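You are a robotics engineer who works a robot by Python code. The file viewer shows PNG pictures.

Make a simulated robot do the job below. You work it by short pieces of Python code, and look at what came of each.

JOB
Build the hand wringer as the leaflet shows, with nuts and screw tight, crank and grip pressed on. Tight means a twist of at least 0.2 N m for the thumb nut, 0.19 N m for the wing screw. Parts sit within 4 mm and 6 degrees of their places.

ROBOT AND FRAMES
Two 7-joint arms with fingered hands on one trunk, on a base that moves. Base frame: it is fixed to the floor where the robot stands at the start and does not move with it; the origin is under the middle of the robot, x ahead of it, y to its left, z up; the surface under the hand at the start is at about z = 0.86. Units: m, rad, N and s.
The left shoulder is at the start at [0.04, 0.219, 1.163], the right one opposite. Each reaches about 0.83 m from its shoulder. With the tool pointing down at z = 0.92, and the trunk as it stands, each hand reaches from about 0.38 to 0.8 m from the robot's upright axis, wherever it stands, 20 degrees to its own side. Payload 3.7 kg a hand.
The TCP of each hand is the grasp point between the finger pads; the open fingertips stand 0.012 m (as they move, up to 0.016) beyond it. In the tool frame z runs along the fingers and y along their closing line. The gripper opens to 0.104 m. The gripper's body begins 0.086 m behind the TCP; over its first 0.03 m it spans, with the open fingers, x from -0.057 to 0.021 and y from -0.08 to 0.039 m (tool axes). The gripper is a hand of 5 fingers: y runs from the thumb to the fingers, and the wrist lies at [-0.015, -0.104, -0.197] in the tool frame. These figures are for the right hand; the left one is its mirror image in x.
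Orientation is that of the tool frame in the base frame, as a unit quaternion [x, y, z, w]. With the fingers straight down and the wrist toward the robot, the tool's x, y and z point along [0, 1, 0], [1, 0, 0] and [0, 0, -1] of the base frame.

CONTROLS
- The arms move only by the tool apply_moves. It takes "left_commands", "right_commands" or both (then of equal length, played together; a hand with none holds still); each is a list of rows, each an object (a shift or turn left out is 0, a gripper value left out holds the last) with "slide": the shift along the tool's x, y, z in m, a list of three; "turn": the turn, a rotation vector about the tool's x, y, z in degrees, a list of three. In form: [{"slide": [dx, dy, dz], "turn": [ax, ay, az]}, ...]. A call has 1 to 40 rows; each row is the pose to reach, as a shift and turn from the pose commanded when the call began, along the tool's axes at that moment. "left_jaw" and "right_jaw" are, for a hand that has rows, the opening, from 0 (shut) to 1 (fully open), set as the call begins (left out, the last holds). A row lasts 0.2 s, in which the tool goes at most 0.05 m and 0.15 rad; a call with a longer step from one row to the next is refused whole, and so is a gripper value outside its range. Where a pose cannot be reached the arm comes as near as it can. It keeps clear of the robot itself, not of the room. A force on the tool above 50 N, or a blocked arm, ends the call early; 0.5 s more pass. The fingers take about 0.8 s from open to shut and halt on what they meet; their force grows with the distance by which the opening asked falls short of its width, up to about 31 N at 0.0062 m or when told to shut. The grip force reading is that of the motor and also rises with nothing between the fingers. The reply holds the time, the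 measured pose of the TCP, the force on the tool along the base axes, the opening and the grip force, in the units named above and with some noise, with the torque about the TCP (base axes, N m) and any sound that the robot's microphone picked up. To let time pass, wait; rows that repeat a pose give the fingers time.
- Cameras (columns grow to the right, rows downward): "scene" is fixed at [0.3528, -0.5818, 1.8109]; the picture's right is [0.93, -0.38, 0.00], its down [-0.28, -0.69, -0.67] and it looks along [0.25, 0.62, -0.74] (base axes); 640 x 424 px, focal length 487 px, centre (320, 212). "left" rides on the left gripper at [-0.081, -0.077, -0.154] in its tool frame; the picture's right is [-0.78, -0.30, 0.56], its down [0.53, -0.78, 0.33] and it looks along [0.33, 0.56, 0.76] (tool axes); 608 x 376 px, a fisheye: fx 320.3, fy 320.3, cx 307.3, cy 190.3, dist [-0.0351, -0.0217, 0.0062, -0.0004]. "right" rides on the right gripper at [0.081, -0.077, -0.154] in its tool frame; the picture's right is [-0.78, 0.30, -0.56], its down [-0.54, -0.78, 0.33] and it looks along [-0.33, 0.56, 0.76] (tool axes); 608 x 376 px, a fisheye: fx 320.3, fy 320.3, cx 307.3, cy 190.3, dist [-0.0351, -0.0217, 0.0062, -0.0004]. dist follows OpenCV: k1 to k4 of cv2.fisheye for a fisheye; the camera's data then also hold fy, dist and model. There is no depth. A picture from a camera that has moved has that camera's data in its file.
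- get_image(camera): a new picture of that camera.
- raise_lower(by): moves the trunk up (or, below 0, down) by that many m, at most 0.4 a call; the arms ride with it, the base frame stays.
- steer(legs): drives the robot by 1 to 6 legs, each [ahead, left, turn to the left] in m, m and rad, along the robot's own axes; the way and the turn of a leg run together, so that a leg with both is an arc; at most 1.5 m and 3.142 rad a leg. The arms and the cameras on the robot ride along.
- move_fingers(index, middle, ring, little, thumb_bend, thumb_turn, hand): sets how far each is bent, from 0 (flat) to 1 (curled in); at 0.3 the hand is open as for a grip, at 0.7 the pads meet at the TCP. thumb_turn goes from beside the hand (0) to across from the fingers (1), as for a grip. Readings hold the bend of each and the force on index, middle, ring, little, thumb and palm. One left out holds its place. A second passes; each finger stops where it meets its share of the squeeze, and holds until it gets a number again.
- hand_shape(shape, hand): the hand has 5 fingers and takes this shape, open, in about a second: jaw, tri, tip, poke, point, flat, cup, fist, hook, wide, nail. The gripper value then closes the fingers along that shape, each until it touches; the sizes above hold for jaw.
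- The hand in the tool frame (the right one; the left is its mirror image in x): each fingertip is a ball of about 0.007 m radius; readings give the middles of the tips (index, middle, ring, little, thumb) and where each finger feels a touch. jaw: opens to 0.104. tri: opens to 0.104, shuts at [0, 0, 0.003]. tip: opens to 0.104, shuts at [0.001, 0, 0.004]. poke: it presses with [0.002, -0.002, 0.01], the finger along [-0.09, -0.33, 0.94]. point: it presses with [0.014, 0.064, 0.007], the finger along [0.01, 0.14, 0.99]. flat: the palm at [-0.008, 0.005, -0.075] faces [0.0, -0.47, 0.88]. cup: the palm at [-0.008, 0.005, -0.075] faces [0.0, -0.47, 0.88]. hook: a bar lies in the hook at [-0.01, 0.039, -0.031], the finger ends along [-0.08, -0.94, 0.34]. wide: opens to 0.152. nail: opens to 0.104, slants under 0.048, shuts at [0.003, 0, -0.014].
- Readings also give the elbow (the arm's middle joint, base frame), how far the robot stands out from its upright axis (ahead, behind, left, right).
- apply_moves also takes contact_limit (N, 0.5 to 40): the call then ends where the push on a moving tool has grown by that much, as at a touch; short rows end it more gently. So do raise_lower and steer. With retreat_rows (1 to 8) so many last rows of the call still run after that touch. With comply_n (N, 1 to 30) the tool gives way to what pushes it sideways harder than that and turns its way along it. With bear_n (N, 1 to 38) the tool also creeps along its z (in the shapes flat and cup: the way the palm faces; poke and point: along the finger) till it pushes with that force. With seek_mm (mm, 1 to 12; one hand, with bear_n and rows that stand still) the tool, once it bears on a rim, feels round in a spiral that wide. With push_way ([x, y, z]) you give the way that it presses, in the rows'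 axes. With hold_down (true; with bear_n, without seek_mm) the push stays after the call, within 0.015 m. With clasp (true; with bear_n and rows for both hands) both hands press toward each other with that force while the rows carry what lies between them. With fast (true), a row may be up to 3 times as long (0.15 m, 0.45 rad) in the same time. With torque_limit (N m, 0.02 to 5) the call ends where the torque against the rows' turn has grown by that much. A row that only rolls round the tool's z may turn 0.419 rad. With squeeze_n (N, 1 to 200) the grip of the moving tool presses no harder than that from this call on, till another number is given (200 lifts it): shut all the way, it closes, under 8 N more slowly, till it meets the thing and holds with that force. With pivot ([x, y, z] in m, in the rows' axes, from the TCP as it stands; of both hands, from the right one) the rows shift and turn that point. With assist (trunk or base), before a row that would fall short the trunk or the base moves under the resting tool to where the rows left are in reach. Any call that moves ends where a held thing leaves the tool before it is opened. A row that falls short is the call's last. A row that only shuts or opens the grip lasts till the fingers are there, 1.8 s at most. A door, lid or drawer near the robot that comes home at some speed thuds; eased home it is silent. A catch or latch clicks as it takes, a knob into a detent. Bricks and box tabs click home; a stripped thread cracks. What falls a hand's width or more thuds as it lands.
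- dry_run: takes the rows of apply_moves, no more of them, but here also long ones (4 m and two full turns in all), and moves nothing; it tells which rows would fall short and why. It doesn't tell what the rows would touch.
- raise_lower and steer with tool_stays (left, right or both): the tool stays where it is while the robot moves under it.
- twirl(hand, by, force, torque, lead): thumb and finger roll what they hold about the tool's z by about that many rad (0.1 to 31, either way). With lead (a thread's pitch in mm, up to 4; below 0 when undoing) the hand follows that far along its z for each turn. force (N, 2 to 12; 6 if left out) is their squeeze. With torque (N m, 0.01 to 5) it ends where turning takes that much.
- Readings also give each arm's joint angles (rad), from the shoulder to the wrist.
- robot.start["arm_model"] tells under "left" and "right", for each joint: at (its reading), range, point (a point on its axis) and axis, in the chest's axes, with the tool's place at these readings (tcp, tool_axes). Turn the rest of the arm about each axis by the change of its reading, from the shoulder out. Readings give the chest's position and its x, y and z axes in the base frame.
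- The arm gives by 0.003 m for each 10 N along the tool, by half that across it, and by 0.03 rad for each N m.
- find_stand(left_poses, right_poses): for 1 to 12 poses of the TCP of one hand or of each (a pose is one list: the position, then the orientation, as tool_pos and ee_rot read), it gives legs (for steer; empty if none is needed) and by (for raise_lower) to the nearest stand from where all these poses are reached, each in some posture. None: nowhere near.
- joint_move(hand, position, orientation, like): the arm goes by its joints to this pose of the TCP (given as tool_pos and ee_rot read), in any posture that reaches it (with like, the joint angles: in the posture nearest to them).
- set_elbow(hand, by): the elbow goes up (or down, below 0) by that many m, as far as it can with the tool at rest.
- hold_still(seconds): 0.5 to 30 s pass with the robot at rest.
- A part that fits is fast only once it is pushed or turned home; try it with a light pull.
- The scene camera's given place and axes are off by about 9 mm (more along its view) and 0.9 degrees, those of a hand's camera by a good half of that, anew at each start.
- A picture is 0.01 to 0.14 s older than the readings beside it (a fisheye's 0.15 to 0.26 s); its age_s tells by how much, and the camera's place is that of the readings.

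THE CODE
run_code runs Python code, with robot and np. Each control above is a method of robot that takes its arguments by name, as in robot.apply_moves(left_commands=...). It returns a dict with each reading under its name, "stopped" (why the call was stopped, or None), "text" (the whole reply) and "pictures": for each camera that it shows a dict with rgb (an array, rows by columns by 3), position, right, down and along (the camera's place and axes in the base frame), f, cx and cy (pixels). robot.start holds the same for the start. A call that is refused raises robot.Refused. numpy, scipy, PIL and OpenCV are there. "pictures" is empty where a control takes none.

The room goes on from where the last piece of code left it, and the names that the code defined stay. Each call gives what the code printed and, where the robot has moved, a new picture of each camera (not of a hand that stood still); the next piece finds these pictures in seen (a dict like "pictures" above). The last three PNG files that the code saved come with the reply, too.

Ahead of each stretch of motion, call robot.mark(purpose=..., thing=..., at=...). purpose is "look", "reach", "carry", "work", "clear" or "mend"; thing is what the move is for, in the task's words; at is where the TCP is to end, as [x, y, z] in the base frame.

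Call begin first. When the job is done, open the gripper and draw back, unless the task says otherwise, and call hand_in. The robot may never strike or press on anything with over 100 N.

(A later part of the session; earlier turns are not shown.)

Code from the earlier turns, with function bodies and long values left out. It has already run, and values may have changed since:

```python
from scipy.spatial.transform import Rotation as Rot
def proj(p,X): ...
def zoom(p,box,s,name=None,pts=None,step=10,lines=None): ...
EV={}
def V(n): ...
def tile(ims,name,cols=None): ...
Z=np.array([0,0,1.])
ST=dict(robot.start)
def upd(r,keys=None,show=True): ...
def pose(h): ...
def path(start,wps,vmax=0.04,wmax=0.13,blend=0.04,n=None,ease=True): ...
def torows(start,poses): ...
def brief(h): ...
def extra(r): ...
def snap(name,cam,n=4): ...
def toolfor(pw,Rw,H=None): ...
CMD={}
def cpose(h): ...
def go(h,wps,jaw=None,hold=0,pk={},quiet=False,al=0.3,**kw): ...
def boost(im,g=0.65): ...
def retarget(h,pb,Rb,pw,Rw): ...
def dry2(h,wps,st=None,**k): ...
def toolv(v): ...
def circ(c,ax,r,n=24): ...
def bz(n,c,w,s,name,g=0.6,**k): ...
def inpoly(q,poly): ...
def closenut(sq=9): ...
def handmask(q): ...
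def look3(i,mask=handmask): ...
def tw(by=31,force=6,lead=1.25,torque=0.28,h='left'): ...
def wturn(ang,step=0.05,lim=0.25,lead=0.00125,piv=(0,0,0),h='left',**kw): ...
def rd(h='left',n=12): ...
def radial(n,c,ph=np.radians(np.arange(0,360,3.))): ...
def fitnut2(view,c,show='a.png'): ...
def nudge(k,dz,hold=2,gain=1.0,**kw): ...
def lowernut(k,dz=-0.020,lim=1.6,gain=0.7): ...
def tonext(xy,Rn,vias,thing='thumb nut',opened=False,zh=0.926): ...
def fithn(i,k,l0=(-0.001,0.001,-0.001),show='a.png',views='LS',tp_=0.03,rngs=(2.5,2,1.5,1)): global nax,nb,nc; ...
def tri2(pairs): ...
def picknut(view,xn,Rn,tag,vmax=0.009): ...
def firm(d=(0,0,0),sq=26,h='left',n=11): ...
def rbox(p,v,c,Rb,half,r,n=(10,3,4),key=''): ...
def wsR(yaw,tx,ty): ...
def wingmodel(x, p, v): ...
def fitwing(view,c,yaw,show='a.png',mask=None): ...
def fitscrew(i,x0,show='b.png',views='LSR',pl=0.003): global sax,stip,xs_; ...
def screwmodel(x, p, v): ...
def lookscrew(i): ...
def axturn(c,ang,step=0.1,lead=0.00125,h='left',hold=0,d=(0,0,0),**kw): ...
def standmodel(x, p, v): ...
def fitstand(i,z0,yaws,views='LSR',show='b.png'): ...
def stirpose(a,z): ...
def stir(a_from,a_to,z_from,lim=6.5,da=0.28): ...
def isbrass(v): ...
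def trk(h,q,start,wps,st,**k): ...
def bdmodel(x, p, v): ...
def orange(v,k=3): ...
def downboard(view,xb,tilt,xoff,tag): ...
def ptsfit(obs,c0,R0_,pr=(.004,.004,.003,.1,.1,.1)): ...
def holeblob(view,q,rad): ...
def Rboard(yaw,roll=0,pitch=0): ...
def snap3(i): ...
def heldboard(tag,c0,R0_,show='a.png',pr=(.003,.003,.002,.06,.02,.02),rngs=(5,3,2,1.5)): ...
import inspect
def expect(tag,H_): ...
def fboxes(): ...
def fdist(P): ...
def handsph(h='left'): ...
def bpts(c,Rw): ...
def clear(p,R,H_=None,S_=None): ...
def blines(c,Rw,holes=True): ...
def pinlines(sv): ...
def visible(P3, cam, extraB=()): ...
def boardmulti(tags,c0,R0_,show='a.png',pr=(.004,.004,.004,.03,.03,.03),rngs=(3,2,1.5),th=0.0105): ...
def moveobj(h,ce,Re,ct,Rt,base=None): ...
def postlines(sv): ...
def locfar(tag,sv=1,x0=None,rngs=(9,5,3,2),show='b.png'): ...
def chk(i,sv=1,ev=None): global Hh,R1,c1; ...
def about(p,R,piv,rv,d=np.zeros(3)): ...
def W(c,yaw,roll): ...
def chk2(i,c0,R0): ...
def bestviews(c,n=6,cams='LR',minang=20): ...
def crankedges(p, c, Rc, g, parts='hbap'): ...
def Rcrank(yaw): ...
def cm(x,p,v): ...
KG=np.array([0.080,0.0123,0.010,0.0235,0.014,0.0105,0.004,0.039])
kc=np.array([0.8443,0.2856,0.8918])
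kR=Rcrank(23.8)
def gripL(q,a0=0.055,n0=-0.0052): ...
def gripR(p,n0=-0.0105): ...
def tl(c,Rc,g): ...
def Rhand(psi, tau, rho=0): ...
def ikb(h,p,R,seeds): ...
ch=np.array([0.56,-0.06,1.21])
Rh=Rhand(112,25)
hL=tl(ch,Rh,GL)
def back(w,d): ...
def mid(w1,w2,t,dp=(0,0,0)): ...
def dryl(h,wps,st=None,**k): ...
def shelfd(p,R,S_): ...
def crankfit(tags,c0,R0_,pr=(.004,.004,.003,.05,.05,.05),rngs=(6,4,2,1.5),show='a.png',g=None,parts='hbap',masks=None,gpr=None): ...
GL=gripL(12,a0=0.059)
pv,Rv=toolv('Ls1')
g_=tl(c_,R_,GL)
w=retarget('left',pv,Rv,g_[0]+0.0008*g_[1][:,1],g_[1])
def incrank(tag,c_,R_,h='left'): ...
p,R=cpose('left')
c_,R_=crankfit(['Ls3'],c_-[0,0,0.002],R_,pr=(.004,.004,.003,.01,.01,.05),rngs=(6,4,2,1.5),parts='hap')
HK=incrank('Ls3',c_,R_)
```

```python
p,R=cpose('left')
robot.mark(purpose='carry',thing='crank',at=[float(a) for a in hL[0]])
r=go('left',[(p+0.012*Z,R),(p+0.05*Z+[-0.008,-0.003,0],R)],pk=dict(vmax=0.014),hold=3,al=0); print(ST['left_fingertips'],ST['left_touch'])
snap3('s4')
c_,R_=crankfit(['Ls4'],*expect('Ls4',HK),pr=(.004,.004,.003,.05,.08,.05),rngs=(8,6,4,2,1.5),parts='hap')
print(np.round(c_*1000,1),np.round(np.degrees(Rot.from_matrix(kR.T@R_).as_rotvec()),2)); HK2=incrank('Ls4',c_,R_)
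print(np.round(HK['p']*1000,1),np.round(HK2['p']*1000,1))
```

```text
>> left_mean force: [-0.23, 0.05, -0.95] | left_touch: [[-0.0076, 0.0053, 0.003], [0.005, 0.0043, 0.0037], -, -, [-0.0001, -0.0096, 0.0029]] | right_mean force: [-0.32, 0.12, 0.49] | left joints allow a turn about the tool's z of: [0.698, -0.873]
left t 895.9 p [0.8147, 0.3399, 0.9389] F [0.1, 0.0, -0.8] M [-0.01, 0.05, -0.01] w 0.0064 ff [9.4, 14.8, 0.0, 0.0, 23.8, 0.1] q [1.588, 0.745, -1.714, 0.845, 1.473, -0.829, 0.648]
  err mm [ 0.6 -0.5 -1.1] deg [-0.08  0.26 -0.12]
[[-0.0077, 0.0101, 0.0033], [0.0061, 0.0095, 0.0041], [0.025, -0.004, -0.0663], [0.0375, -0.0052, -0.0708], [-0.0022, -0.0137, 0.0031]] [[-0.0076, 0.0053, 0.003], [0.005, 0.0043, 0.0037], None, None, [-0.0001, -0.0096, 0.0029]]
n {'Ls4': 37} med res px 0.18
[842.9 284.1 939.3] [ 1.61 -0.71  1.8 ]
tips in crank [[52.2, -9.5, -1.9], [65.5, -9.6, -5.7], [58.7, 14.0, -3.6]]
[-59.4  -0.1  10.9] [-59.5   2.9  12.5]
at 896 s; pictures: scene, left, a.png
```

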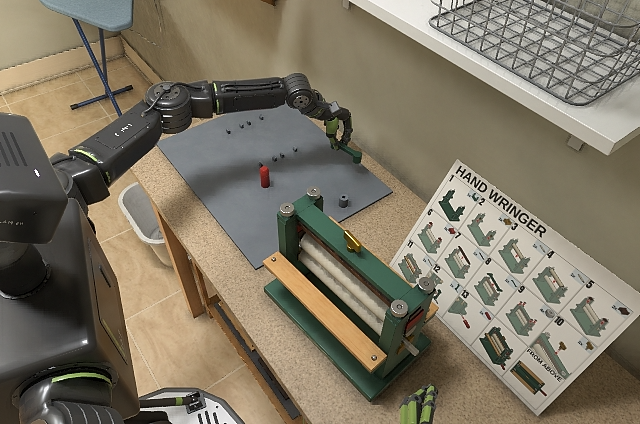

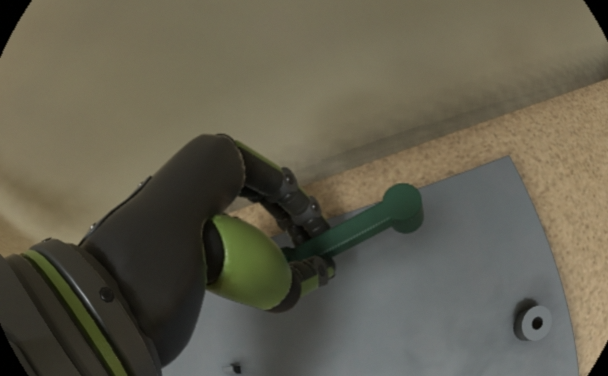

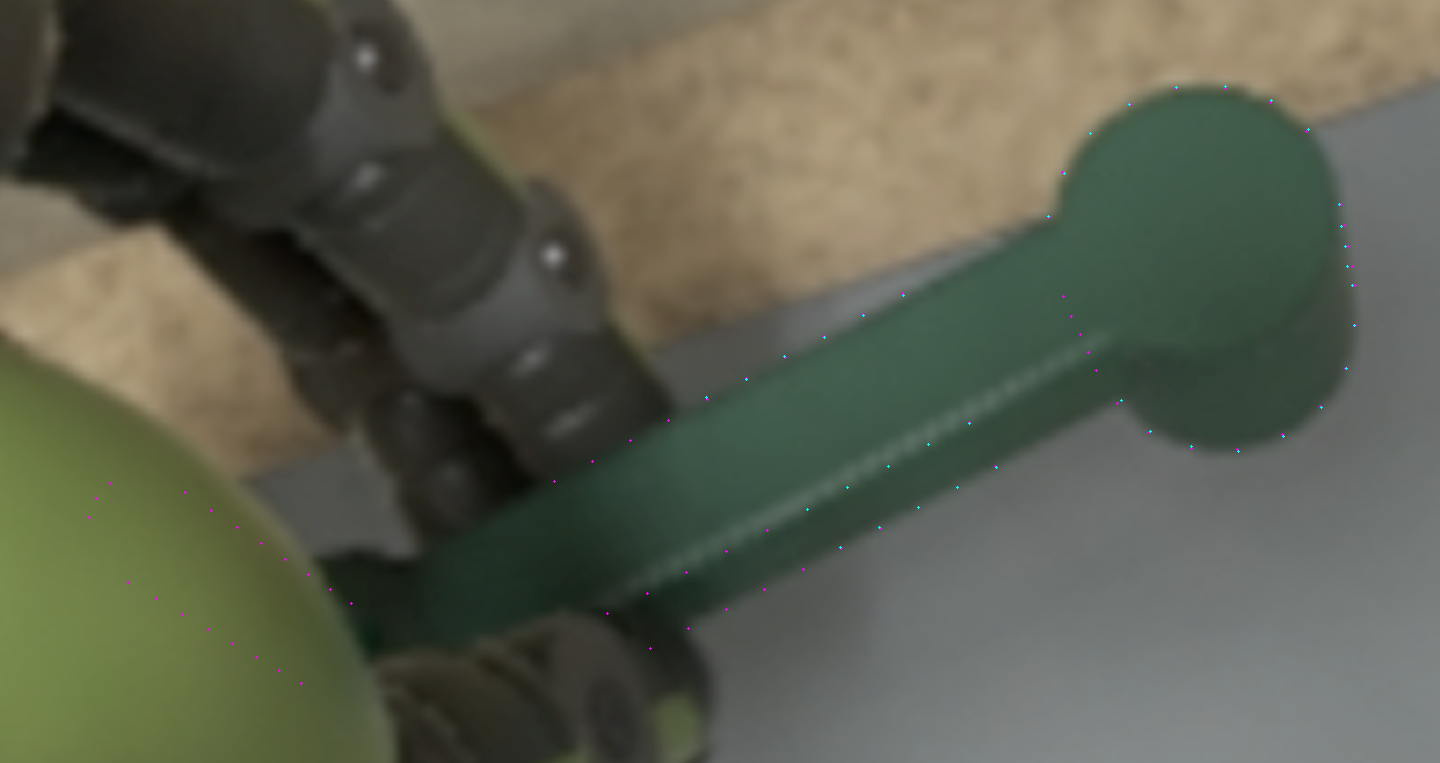

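```python
HK=HK2
def handsph2(h,yt=0.026):
    L=handsph('left').tolist()
    L+=[(0.025,-0.005,-0.06,0.007),(0.025,0.004,-0.047,0.008),(0.026,0.02,-0.04,0.009),(0.037,-0.007,-0.065,0.007),(0.04,0.004,-0.054,0.008),(0.045,0.018,-0.05,0.009)]
    L=np.array(L)
    if h=='right': L[:,0]*=-1
    return L
HSL,HSR=handsph2('left'),handsph2('right')
def hh(wl,wr):
    A=wl[0]+HSL[:,:3]@wl[1].T; B=wr[0]+HSR[:,:3]@wr[1].T; D=np.linalg.norm(A[:,None]-B[None],axis=2)-HSL[:,3][:,None]-HSR[:,3][None]
    i,j=np.unravel_index(D.argmin(),D.shape); return round(D.min()*1000,1),int(i),int(j)
def kpts(c,Rc):
    P_=[[a,0,-0.005,0.008] for a in np.linspace(0.01,0.07,7)]+[[0,0,z,0.0125] for z in(-0.006,-0.017)]+[[0.08,0,z,0.011] for z in(-0.006,-0.017)]+[[0.08,0,z,0.004] for z in(0.01,0.022,0.035)]
    return np.array(P_)
KS=kpts(0,0)
for p_ in(10,15,20): print(p_,hh(toolfor(ch,Rh,HK),tl(ch,Rh,gripR(p_))))
GR=gripR(15)
hL=toolfor(ch,Rh,HK); hR=tl(ch,Rh,GR)
pL=cpose('left'); pR=cpose('right')
wl=[mid(pL,hL,0.25,(-0.03,0.02,0.03)),mid(pL,hL,0.65,(-0.03,0.03,0.08)),hL]
wr=[mid(pR,back(hR,0.06),0.45,(-0.03,-0.02,0.09)),back(hR,0.06)]
n=24; PL=path(pL,wl,n=n,blend=0.08); PR=path(pR,wr,n=n,blend=0.08)
for a,b in list(zip(PL,PR))[1::2]:
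    print(hh(a,b),'L',clear(*a,S_=HSL),shelfd(*a,HSL),'K',clear(a[0]+a[1]@HK['p'],a[1]@HK['R'],S_=KS)[5:25],'R',clear(*b,S_=HSR)[5:27])
print(max(np.linalg.norm(PL[i+1][0]-PL[i][0]) for i in range(n-1)),max(Rot.from_matrix(PL[i+1][1]@PL[i][1].T).magnitude() for i in range(n-1)),max(Rot.from_matrix(PR[i+1][1]@PR[i][1].T).magnitude() for i in range(n-1)))
print(robot.dry_run(left_commands=torows(pL,PL),right_commands=torows(pR,PR))['text'].split('\n')[0])
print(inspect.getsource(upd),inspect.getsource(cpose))
```

```text
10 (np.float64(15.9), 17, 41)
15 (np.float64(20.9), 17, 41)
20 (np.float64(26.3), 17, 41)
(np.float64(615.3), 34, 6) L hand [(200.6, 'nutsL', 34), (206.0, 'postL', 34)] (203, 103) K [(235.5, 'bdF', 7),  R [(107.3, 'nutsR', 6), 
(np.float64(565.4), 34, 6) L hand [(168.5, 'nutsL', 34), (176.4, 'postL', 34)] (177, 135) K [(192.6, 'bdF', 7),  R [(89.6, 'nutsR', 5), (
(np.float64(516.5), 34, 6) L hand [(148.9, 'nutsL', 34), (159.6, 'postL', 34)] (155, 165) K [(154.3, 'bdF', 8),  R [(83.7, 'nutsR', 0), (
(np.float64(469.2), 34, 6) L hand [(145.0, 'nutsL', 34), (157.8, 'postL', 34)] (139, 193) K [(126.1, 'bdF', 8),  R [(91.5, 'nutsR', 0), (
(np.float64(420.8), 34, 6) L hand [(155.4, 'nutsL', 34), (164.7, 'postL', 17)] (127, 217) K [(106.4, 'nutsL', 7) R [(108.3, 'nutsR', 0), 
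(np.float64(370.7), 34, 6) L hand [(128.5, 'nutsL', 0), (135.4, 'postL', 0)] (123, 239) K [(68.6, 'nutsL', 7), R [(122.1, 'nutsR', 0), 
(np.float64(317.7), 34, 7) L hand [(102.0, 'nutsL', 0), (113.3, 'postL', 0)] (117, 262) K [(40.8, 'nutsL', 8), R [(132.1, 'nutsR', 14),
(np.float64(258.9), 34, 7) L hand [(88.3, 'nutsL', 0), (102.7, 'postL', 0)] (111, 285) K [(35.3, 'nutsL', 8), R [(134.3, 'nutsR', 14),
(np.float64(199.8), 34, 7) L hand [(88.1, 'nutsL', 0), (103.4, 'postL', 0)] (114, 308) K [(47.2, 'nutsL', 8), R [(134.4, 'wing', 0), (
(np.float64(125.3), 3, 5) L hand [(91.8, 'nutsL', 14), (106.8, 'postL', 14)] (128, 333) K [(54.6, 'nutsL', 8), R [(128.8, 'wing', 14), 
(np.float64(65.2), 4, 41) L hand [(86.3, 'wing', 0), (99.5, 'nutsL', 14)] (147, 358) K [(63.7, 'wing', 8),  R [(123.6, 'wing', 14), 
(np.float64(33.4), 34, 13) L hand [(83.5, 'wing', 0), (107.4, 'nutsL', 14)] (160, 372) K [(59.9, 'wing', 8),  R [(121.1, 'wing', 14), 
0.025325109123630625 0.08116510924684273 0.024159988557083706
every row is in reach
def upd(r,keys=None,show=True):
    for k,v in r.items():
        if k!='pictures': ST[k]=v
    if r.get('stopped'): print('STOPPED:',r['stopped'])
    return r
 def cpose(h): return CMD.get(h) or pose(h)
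at 896 s; pictures: scene
```

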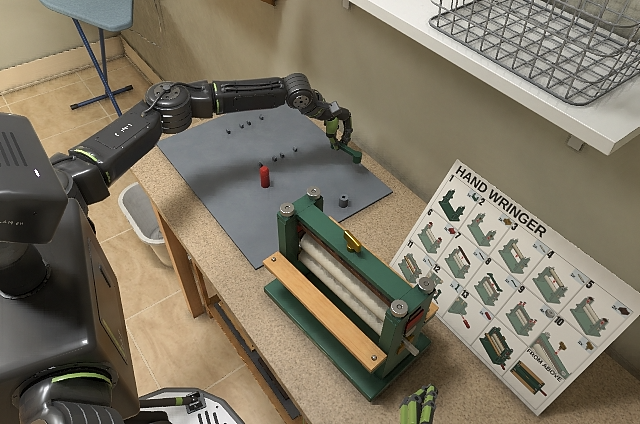

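```python
def go2(wl,wr,n,hold=0,ljaw=None,rjaw=None,blend=0.05,**kw):
    sl,sr=cpose('left'),cpose('right'); PL=path(sl,wl,n=n,blend=blend); PR=path(sr,wr,n=n,blend=blend); PL+=[PL[-1]]*hold; PR+=[PR[-1]]*hold
    if ljaw is not None: kw['left_jaw']=float(ljaw)
    if rjaw is not None: kw['right_jaw']=float(rjaw)
    r=upd(robot.apply_moves(left_commands=torows(sl,PL),right_commands=torows(sr,PR),**kw)); extra(r)
    for h,st in(('left',PL[-1]),('right',PR[-1])):
        m=pose(h); loose=r['stopped'] or np.linalg.norm(m[0]-st[0])>0.005
        CMD[h]=m if loose else st; brief(h); print('  err mm',np.round((m[0]-st[0])*1000,1))
    return r
robot.mark(purpose='carry',thing='crank',at=[float(a) for a in hL[0]])
r=upd(robot.hand_shape(shape='tri',hand='right'))
wl=[mid(pL,hL,0.25,(-0.03,0.02,0.04)),mid(pL,hL,0.65,(-0.03,0.03,0.095)),hL]
wr=[mid(pR,back(hR,0.065),0.45,(-0.03,-0.02,0.08)),back(hR,0.065)]
r=go2(wl,wr,n=22,hold=3,rjaw=0.42,blend=0.08); print(ST['left_fingertips'],ST['left_touch'],ST['right_fingertips'])
snap('Ls5','left'); snap('Rs5','right'); snap('Ss5','scene',6); EV['Ss5']=EV['Sf1'].copy()
c_,R_=crankfit(['Ls5'],*expect('Ls5',HK),pr=(.004,.004,.003,.05,.08,.05),rngs=(8,6,4,2,1.5),parts='hap')
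print(np.round(c_*1000,1),np.round(np.degrees(Rot.from_matrix(Rh.T@R_).as_rotvec()),2)); HK2=incrank('Ls5',c_,R_)
```

```text
>> left_mean force: [-0.23, -0.07, -0.52] | left_touch: [[-0.011, 0.0055, 0.0035], [0.0083, 0.0041, 0.0027], -, -, [-0.0015, -0.009, 0.0035]] | right_mean force: [0.01, -0.08, -0.06] | left joints allow a turn about the tool's z of: [1.047, -1.222] | right joints allow a turn about the tool's z of: [0.698, -5.411]
left t 902.0 p [0.6127, -0.0387, 1.2337] F [-0.6, -0.2, -0.3] M [-0.02, -0.01, 0.06] w 0.007 ff [10.2, 12.1, 0.1, 0.1, 22.4, 0.0] q [2.061, 0.452, -1.379, 1.419, 1.89, -1.335, -0.218]
  err mm [ 1.4  0.3 -1.5]
right t 902.0 p [0.5253, -0.0747, 1.2538] F [0.2, -0.8, -0.3] M [-0.01, -0.02, -0.06] w 0.0437 ff [0.1, 0.0, 0.0, 0.0, 0.0, 0.0] q [2.581, 0.665, -1.943, 1.854, -0.574, 0.77, 1.953]
  err mm [2.1 0.2 0.8]
[[-0.009, 0.0104, 0.0042], [0.0084, 0.0086, 0.002], [0.025, -0.004, -0.0663], [0.0375, -0.0052, -0.0708], [-0.002, -0.0123, 0.0031]] [[-0.011, 0.0055, 0.0035], [0.0083, 0.0041, 0.0027], None, None, [-0.0015, -0.009, 0.0035]] [[0.0086, 0.0291, 0.0038], [-0.009, 0.0289, 0.0041], [-0.0252, -0.007, -0.055], [-0.0363, -0.0088, -0.0607], [-0.0005, -0.0303, 0.0022]]
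n {'Ls5': 33} med res px 0.13
[ 564.4  -60.3 1206.4] [ 1.06 -0.19  0.52]
tips in crank [[49.7, -8.0, 0.7], [67.3, -7.2, -1.0], [58.0, 14.3, -0.8]]
at 902 s; pictures: scene, right, left, a.png
```

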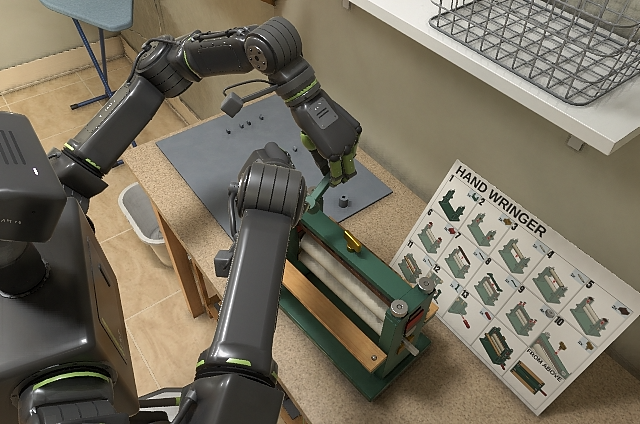

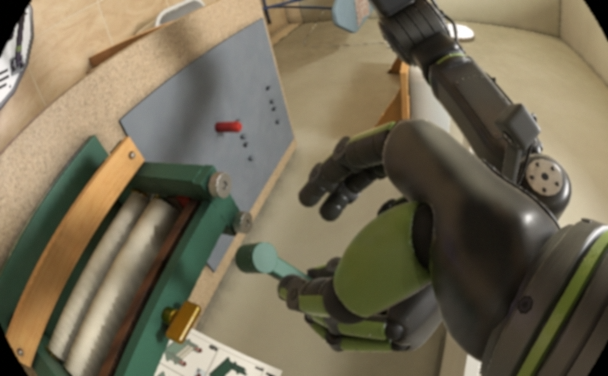

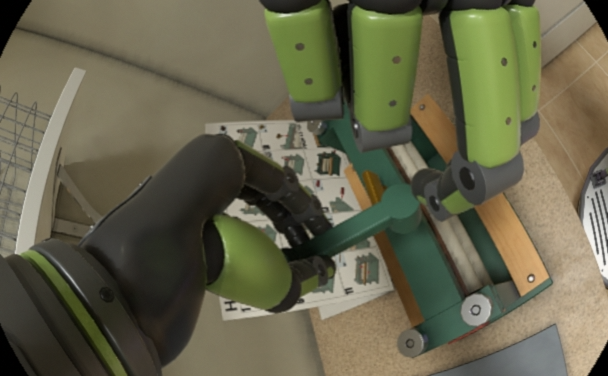

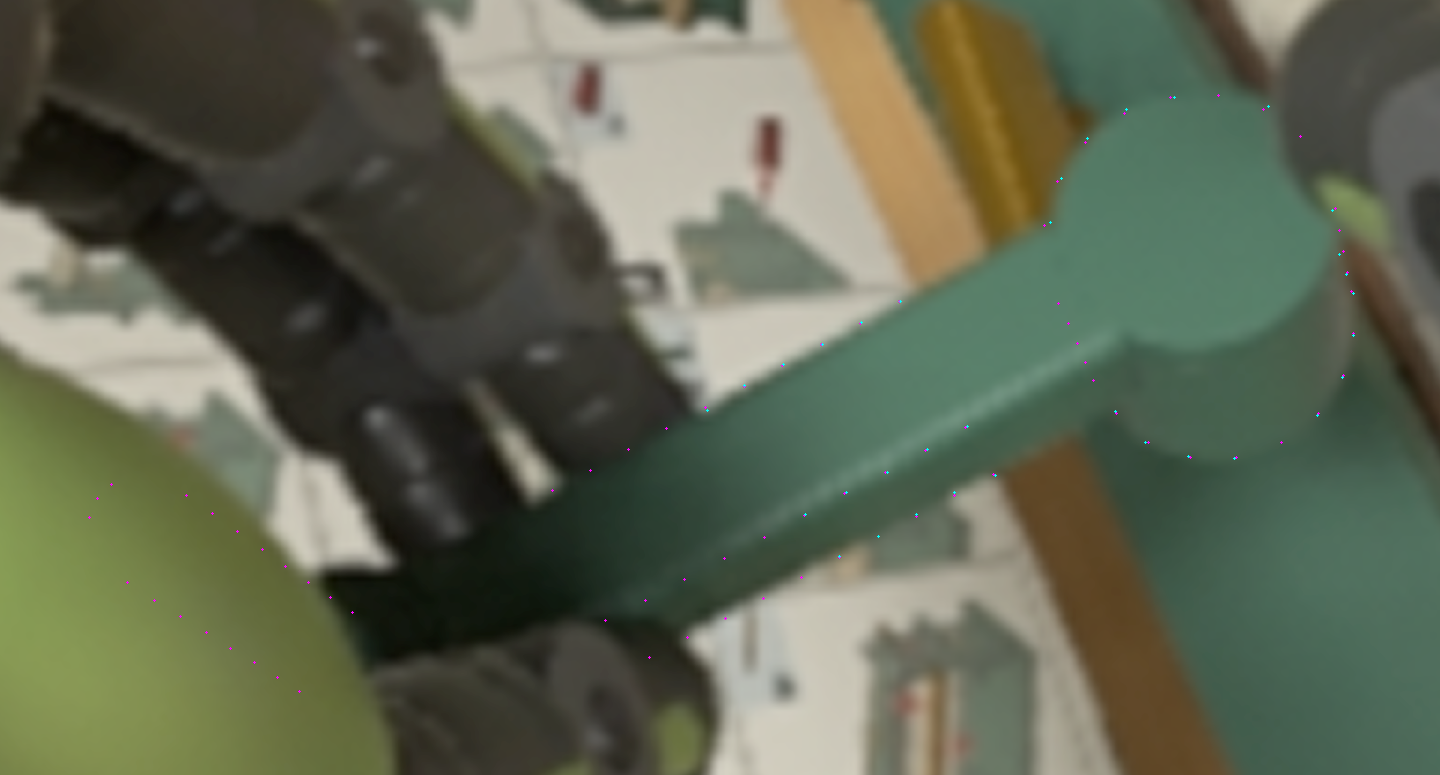

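```python
cL,RL=expect('Ls5',HK)
rm=lambda q:~inpoly(q,[(277,283),(290,272),(335,262),(345,240),(300,205),(300,180),(390,115),(608,115),(608,376),(300,376),(277,300)])
cR_,RR_=crankfit(['Rs5'],cL,RL,pr=(.004,.004,.004,.02,.02,.02),rngs=(8,6,4,2,1.5),parts='ha',masks={'Rs5':rm})
print(np.round(cL*1000,1),np.round(cR_*1000,1),np.round(np.degrees(Rot.from_matrix(RL.T@RR_).as_rotvec()),2),np.round((cR_-cL)@RL*1000,1))
c2,R2=crankfit(['Rs5','Ls5','Ss5'],cR_,RR_,pr=(.004,.004,.004,.02,.02,.02),rngs=(5,3,2,1.5),parts='ha',masks={'Rs5':rm,'Ls5':lambda q:handmask(q)&~((q[:,0]>410)&(q[:,1]<205))},show='b.png')
print(np.round(c2*1000,1),np.round(np.degrees(Rot.from_matrix(RL.T@R2).as_rotvec()),2),np.round((c2-cL)@RL*1000,1))
for d in(0.065,0.05,0.035,0.02,0.0): print(d,hh(pose('left'),back(tl(cR_,RR_,GR),d)))
```

```text
n {'Rs5': 30} med res px 0.25
[ 561.5  -59.2 1209. ] [ 563.3  -56.6 1207.1] [-0.26 -0.51  2.59] [ 1.6  1.7 -2.8]
n {'Rs5': 24, 'Ls5': 15, 'Ss5': 41} med res px 0.32
[ 562.6  -56.8 1208.4] [-6.91  1.57  1.88] [ 1.5  1.7 -1.4]
0.065 (np.float64(30.7), 34, 13)
0.05 (np.float64(34.4), 34, 13)
0.035 (np.float64(31.1), 18, 41)
0.02 (np.float64(25.8), 18, 41)
0.0 (np.float64(18.9), 17, 41)
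at 902 s; pictures: a.png, b.png
```

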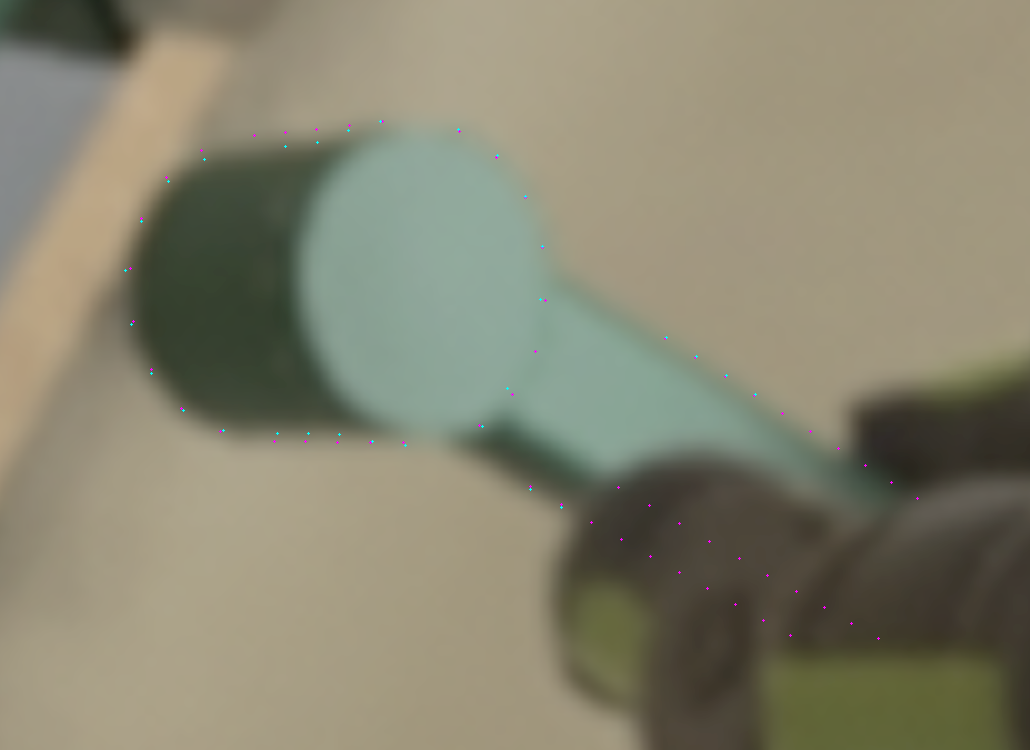

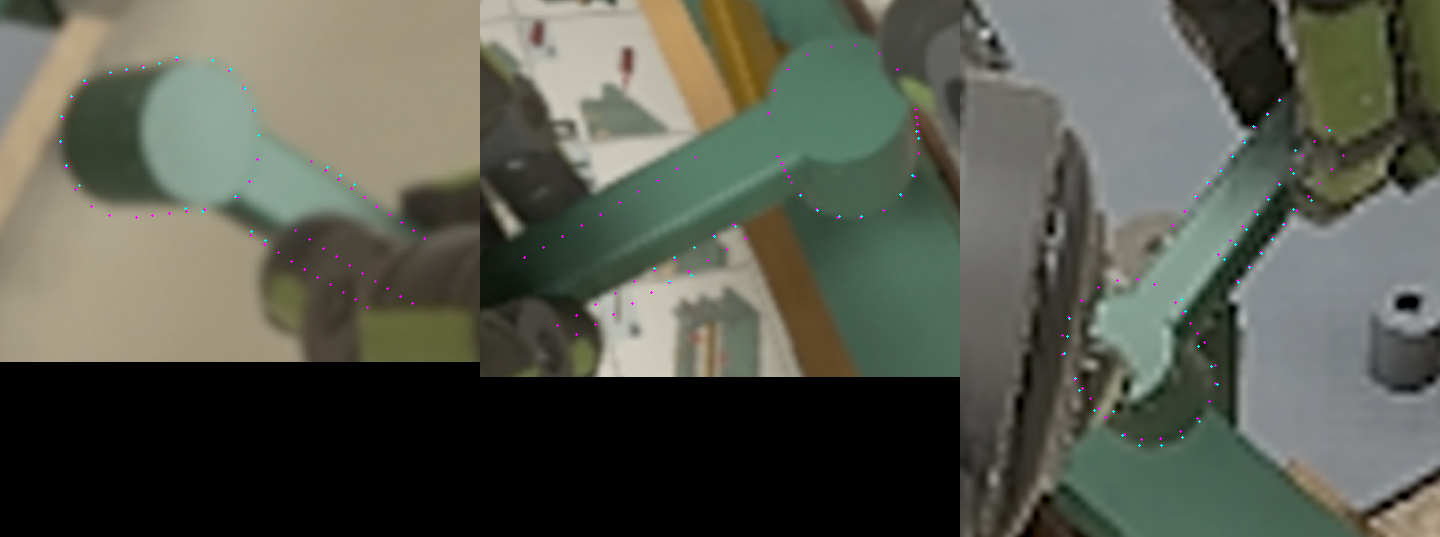

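```python
ck_=cL+RL@np.array([0.0015,0.0017,-0.002]); Rk_=RL@Rot.from_rotvec(np.radians([0,0,1.5])).as_matrix()
pv,Rv=toolv('Rs5'); g_=tl(ck_,Rk_,GR); w=retarget('right',pv,Rv,g_[0]+0.0006*g_[1][:,1],g_[1])
robot.mark(purpose='reach',thing='crank',at=[float(a) for a in w[0]])
r=go('right',[back(w,0.03),back(w,0.003)],pk=dict(vmax=0.012),hold=3,al=0,contact_limit=3)
snap('Ls6','left'); snap('Rs6','right'); snap('Ss6','scene',6); EV['Ss6']=EV['Sf1'].copy(); brief('left')
ims=[]
for n,bx,s in(('Ls6',(300,120,500,320),3.3),('Rs6',(230,160,380,310),4.4)):
    vv=dict(V(n)); vv['rgb']=boost(vv['rgb'],0.7); ims.append(zoom(vv,bx,s,lines=circ(ck_,Rk_[:,2],0.0125)+circ(ck_-0.0235*Rk_[:,2],Rk_[:,2],0.0125)))
tile(ims,'a.png')
```

```text
>> left_mean force: [0.18, 0.28, -0.88] | left_touch: [[-0.0086, 0.0055, 0.0042], [0.0076, 0.0057, 0.0028], -, -, [0.0005, -0.0088, 0.0032]] | right_mean force: [0.17, 0.27, -0.03] | right joints allow a turn about the tool's z of: [0.873, -6.283]
right t 905.5 p [0.5639, -0.0588, 1.2012] F [0.3, -0.7, -1.0] M [-0.01, 0.01, -0.01] w 0.0437 ff [0.0, 0.0, 0.1, 0.0, 0.0, 0.0] q [2.429, 0.604, -1.967, 1.817, -0.621, 0.679, 1.862]
  err mm [ 2.1 -1.8 -0.8] deg [ 0.14  0.07 -0.31]
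left t 905.5 p [0.6126, -0.0386, 1.2337] F [0.1, -0.8, -1.9] M [-0.02, -0.01, 0.01] w 0.0073 ff [9.2, 13.4, 0.0, 0.0, 22.8, 0.0] q [2.061, 0.454, -1.379, 1.421, 1.89, -1.335, -0.216]
at 905 s; pictures: scene, right, a.png
```

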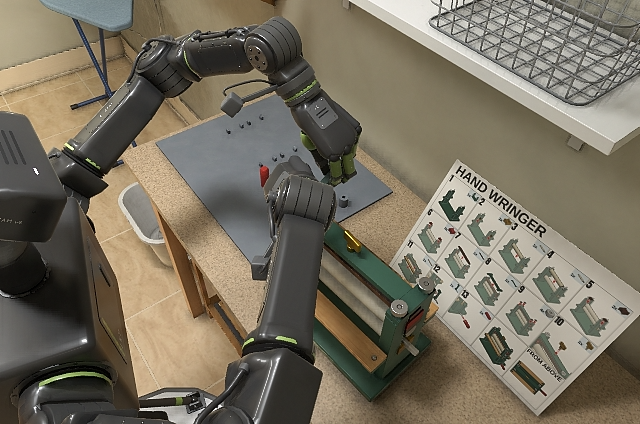

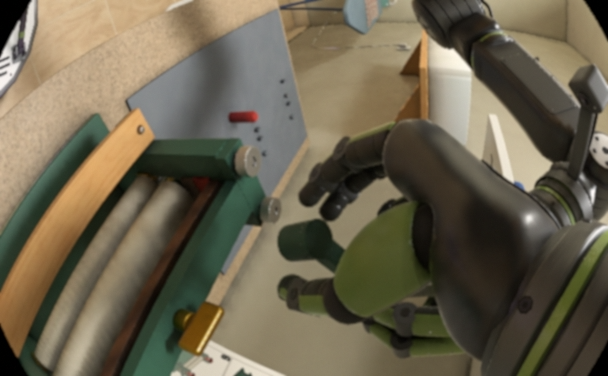

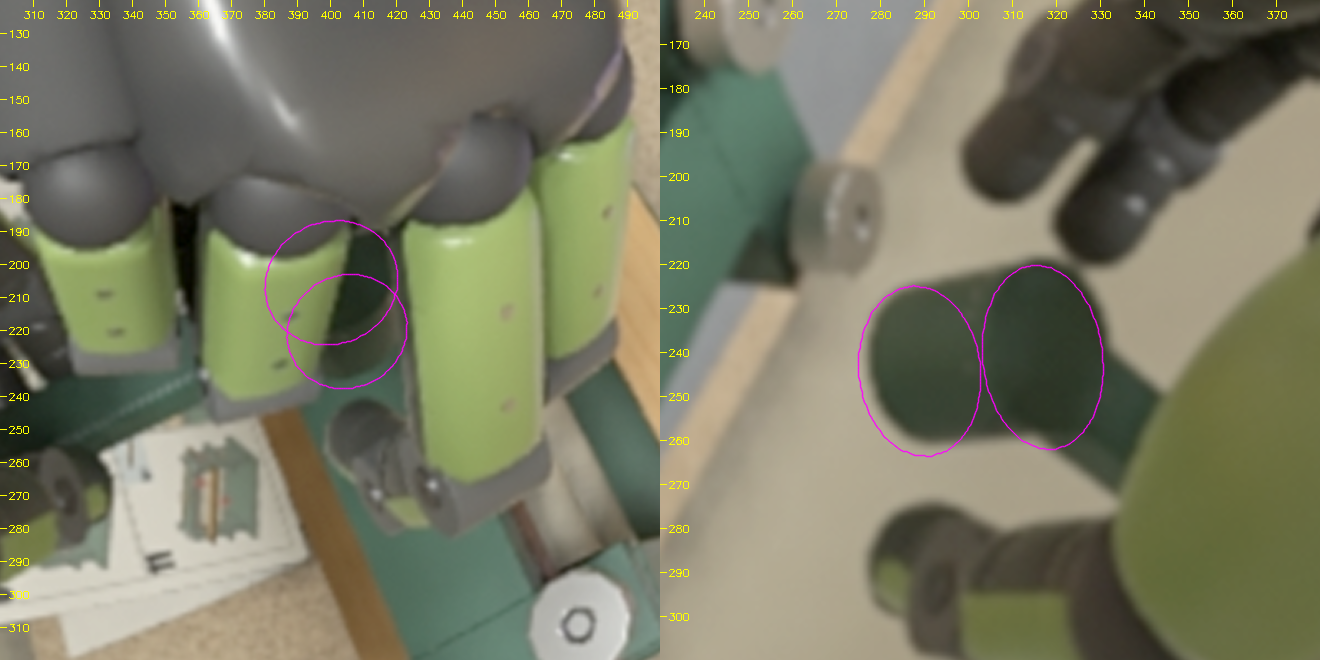

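```python
rm6=lambda q:~inpoly(q,[(277,275),(330,275),(340,252),(352,232),(335,221),(300,208),(300,180),(390,115),(608,115),(608,376),(300,376),(277,300)])
g2=KG.copy(); g2[1]-=0.0003
c2,R2=crankfit(['Rs5','Rs6'],ck_,Rk_,pr=(.003,.003,.003,.02,.02,.03),rngs=(4,3,2,1.5),parts='ha',masks={'Rs5':rm,'Rs6':rm6},show='b.png',gpr=[1e-5,.0006,1e-5,.001,.001,.001,1e-5,1e-5])
print(np.round((c2-ck_)@Rk_*1000,1),np.round(np.degrees(Rot.from_matrix(Rk_.T@R2).as_rotvec()),2)); HKR=incrank('Rs6',c2,R2,'right')
pv,Rv=toolv('Rs6'); TR=pv+np.array(ST['right_fingertips'])@Rv.T
vv=dict(V('Ls6')); vv['rgb']=boost(vv['rgb'],0.7); L=[]
for t_ in TR[[1]]: L+=circ(t_,t_-vv['position'],0.007)
zoom(vv,(370,190,470,290),8,'a.png',lines=L+circ(c2-0.0235*R2[:,2],R2[:,2],0.0125));
```

```text
n {'Rs5': 26, 'Rs6': 23} med res px 0.22
g [80.  11.1 10.  24.2 12.8 10.3  4.  39. ]
[-7.5 -3.6  9.7] [-1.75 -0.4  -0.37]
tips in crank [[-2.3, 32.7, -18.7], [14.9, 32.4, -14.6], [6.4, -26.8, -17.0]]
at 905 s; pictures: b.png, a.png
```

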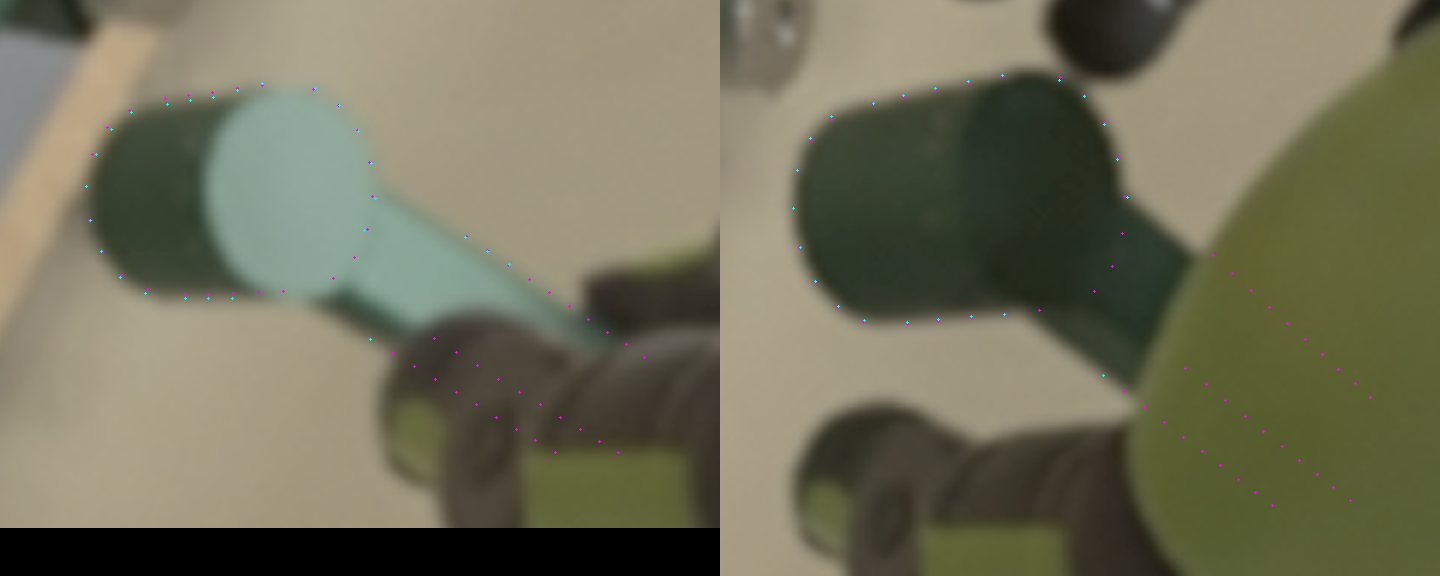

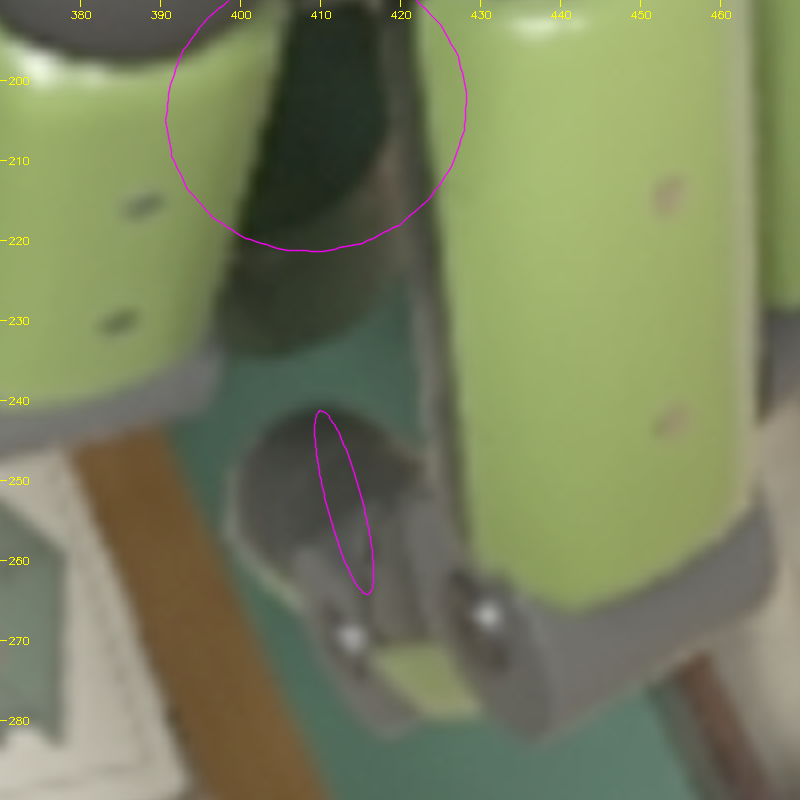

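```python
qLh=proj(V('Ls5'),(c_-0.01*R_[:,2])[None])[0]+np.array([2.0,-1.0])
qRh=proj(V('Rs6'),(c2-0.01*R2[:,2])[None])[0]
X=tri2([('Ls5',qLh),('Rs6',qRh)]); print(proj(V('Ls5'),X[None])[0]-qLh,proj(V('Rs6'),X[None])[0]-qRh)
ck2=X+0.01*Rk_[:,2]; print(np.round((ck2-ck_)@Rk_*1000,1))
Rk2=RL@Rot.from_rotvec(np.radians([0,0,1.0])).as_matrix()
HKR=incrank('Rs6',ck2,Rk2,'right')
```

```text
[0.8537 0.2071] [0.3862 0.8386]
[-1.8 -0.6  4.1]
tips in crank [[-7.8, 29.0, -14.1], [9.2, 28.9, -9.9], [0.9, -30.3, -10.5]]
at 905 s; pictures: none, as the robot has not moved
```

```python
p,R=cpose('right')
r=go('right',[(p+Rk2@np.array([-0.0006,0.0005,0.0005]),R)],jaw=0.0,hold=11,al=0,squeeze_n=26); print(ST['right_fingertips'],ST['right_touch']); brief('left'); print(ST['left_mean force'])
snap('Rs7','right'); snap('Ls7','left')
bz('Rs7',ck2,60,8,'a.png',g=0.6)
```

```text
>> left_mean force: [-0.58, -0.41, -1.04] | left_touch: [[-0.0097, 0.0059, 0.0041], [0.0075, 0.0051, 0.0031], -, -, [-0.0011, -0.009, 0.0028]] | right_mean force: [0.22, 0.31, 0.15] | right_touch: [[0.0073, 0.0085, 0.0042], [-0.0064, 0.0091, 0.0041], -, -, [-0.0007, -0.0117, 0.003]] | right joints allow a turn about the tool's z of: [0.873, -6.283]
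right t 909.0 p [0.5632, -0.0579, 1.2024] F [0.8, 0.6, 1.1] M [-0.01, -0.01, 0.01] w 0.0141 ff [7.9, 8.8, 0.1, 0.0, 16.7, 0.0] q [2.431, 0.606, -1.967, 1.82, -0.621, 0.677, 1.866]
  err mm [ 2.3 -1.1  0.2] deg [ 0.14  0.07 -0.31]
[[0.0082, 0.0131, 0.0044], [-0.0083, 0.0134, 0.0042], [-0.0246, -0.0045, -0.0658], [-0.037, -0.006, -0.0706], [0.0005, -0.0171, 0.0027]] [[0.0073, 0.0085, 0.0042], [-0.0064, 0.0091, 0.0041], None, None, [-0.0007, -0.0117, 0.003]]
left t 909.0 p [0.6126, -0.0386, 1.2335] F [-0.4, -0.8, -1.6] M [0.01, -0.02, -0.02] w 0.0073 ff [9.2, 13.2, 0.0, 0.0, 22.6, 0.0] q [2.061, 0.454, -1.379, 1.421, 1.89, -1.333, -0.216]
[-0.58, -0.41, -1.04]
at 909 s; pictures: scene, right, a.png
```

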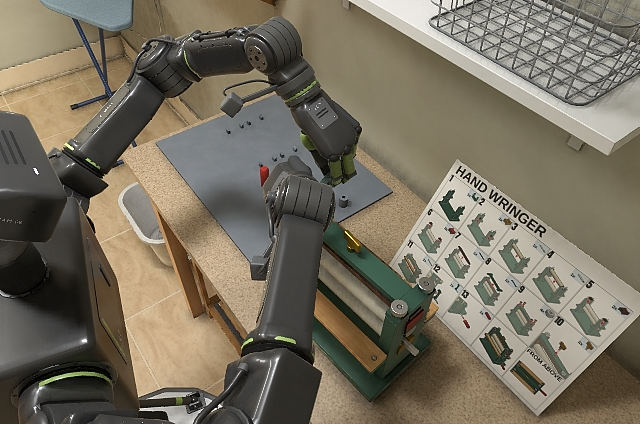

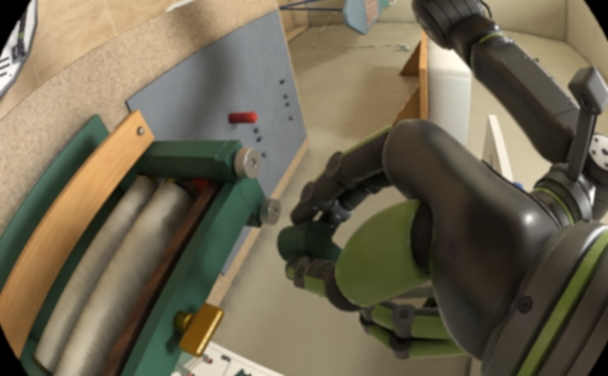

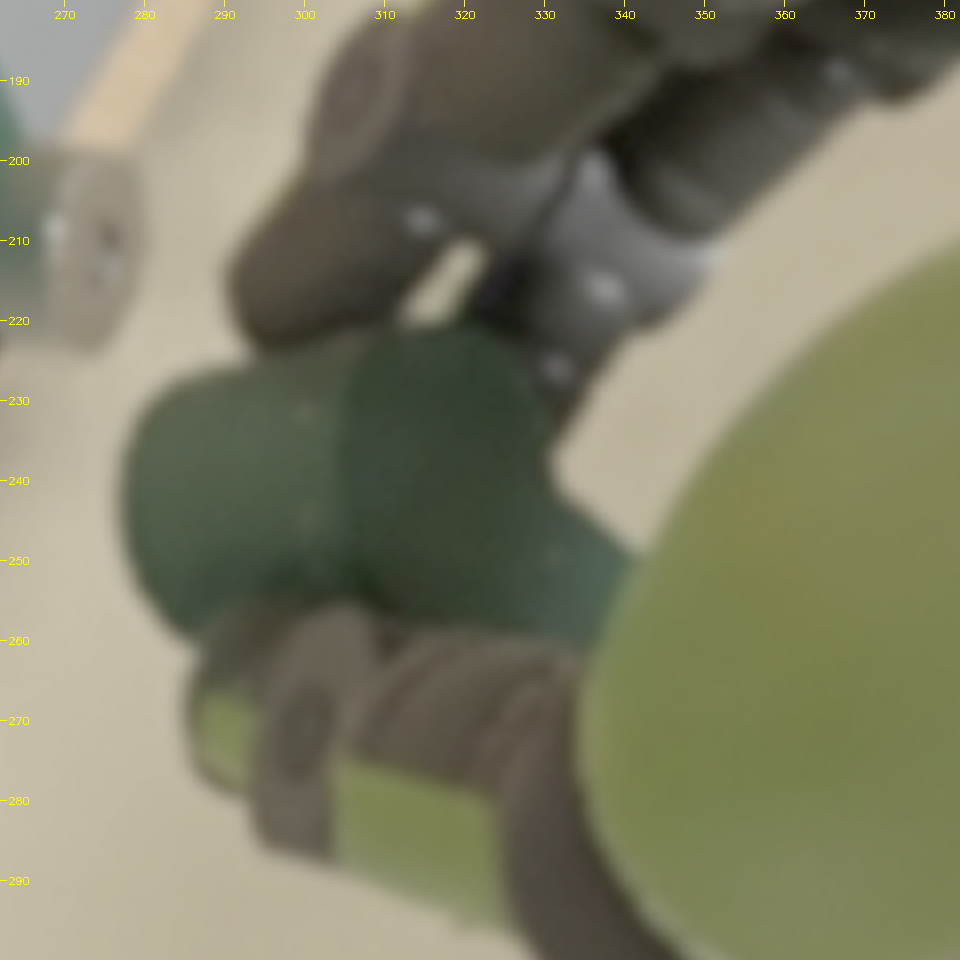

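```python
p,R=cpose('left')
robot.mark(purpose='clear',thing='crank',at=[float(a) for a in p+Rk2@np.array([0.04,0,0.04])])
r=go('left',[(p,R)],jaw=0.36,hold=3,al=0); brief('right'); print(ST['right_fingertips'],ST['right_touch'])
r=go('left',[(p+Rk2@np.array([0.012,0,0.02]),R),(p+Rk2@np.array([0.05,0.005,0.04]),R)],pk=dict(vmax=0.018),hold=2,al=0,contact_limit=2.5); brief('right'); print(ST['right_fingertips'],ST['right_touch'])
snap('Rs8','right'); snap('Ls8','left'); snap('Ss8','scene',6); EV['Ss8']=EV['Sf1'].copy()
ims=[]
for n,w,s in(('Ls8',80,3),('Rs8',60,4),('Ss8',50,4.8)):
    vv=dict(V(n)); vv['rgb']=boost(vv['rgb'],0.7); q=proj(vv,(ck2+0.03*Rk2[:,0])[None])[0]
    ims.append(zoom(vv,(q[0]-w,q[1]-w,q[0]+w,q[1]+w),s,lines=circ(ck2,Rk2[:,2],0.0125)+circ(ck2+0.08*Rk2[:,0],Rk2[:,2],0.01)+[(ck2+0.08*Rk2[:,0],ck2+0.08*Rk2[:,0]+0.039*Rk2[:,2])]))
tile(ims,'a.png')
```

```text
>> left_mean force: [-0.23, -0.24, -0.32] | right_mean force: [0.41, 0.07, 0.18] | right_touch: [[0.0081, 0.0094, 0.0038], [-0.0073, 0.0075, 0.0029], -, -, [0.0006, -0.0119, 0.0028]] | left joints allow a turn about the tool's z of: [1.047, -2.094]
left t 910.9 p [0.6127, -0.0386, 1.2339] F [-0.5, -0.2, 0.5] M [0.05, -0.03, -0.01] w 0.0375 ff [0.1, 0.1, 0.0, 0.0, 0.0, 0.0] q [2.061, 0.452, -1.379, 1.419, 1.892, -1.335, -0.216]
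  err mm [ 1.4  0.4 -1.3] deg [-0.17 -0.09  0.01]
right t 910.9 p [0.5632, -0.0577, 1.2025] F [-0.2, -0.6, -0.5] M [0.01, 0.05, -0.01] w 0.0142 ff [8.8, 8.1, 0.0, 0.0, 16.2, 0.0] q [2.433, 0.604, -1.967, 1.819, -0.621, 0.679, 1.866]
[[0.0082, 0.0131, 0.0044], [-0.0095, 0.0129, 0.0025], [-0.0246, -0.0045, -0.0658], [-0.037, -0.006, -0.0706], [0.0005, -0.0171, 0.0027]] [[0.0081, 0.0094, 0.0038], [-0.0073, 0.0075, 0.0029], None, None, [0.0006, -0.0119, 0.0028]]
  >> left_mean force: [0.2, -0.12, -0.24] | right_mean force: [0.17, 0.15, 0.04] | right_touch: [[0.0081, 0.0088, 0.0038], [-0.0071, 0.0076, 0.0023], -, -, [0.0012, -0.012, 0.002]] | left joints allow a turn about the tool's z of: [0.698, -2.618]
left t 914.0 p [0.6358, -0.023, 1.292] F [0.8, -0.3, -0.6] M [-0.02, -0.03, 0.0] w 0.0375 ff [0.0, 0.0, 0.0, 0.0, 0.0, 0.0] q [2.135, 0.36, -1.351, 1.121, 1.948, -1.464, -0.379]
  err mm [ 0.4 -0.1 -0.5] deg [-0.17 -0.09  0.01]
right t 914.0 p [0.5632, -0.0577, 1.2025] F [-0.2, -0.3, 0.2] M [0.04, 0.07, 0.01] w 0.0145 ff [8.7, 8.1, 0.0, 0.0, 15.9, 0.0] q [2.431, 0.604, -1.969, 1.82, -0.621, 0.677, 1.866]
[[0.0082, 0.0131, 0.0044], [-0.0095, 0.0129, 0.0025], [-0.0246, -0.0045, -0.0658], [-0.037, -0.006, -0.0706], [0.0005, -0.0171, 0.0027]] [[0.0081, 0.0088, 0.0038], [-0.0071, 0.0076, 0.0023], None, None, [0.0012, -0.012, 0.002]]
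at 914 s; pictures: scene, left, a.png
```

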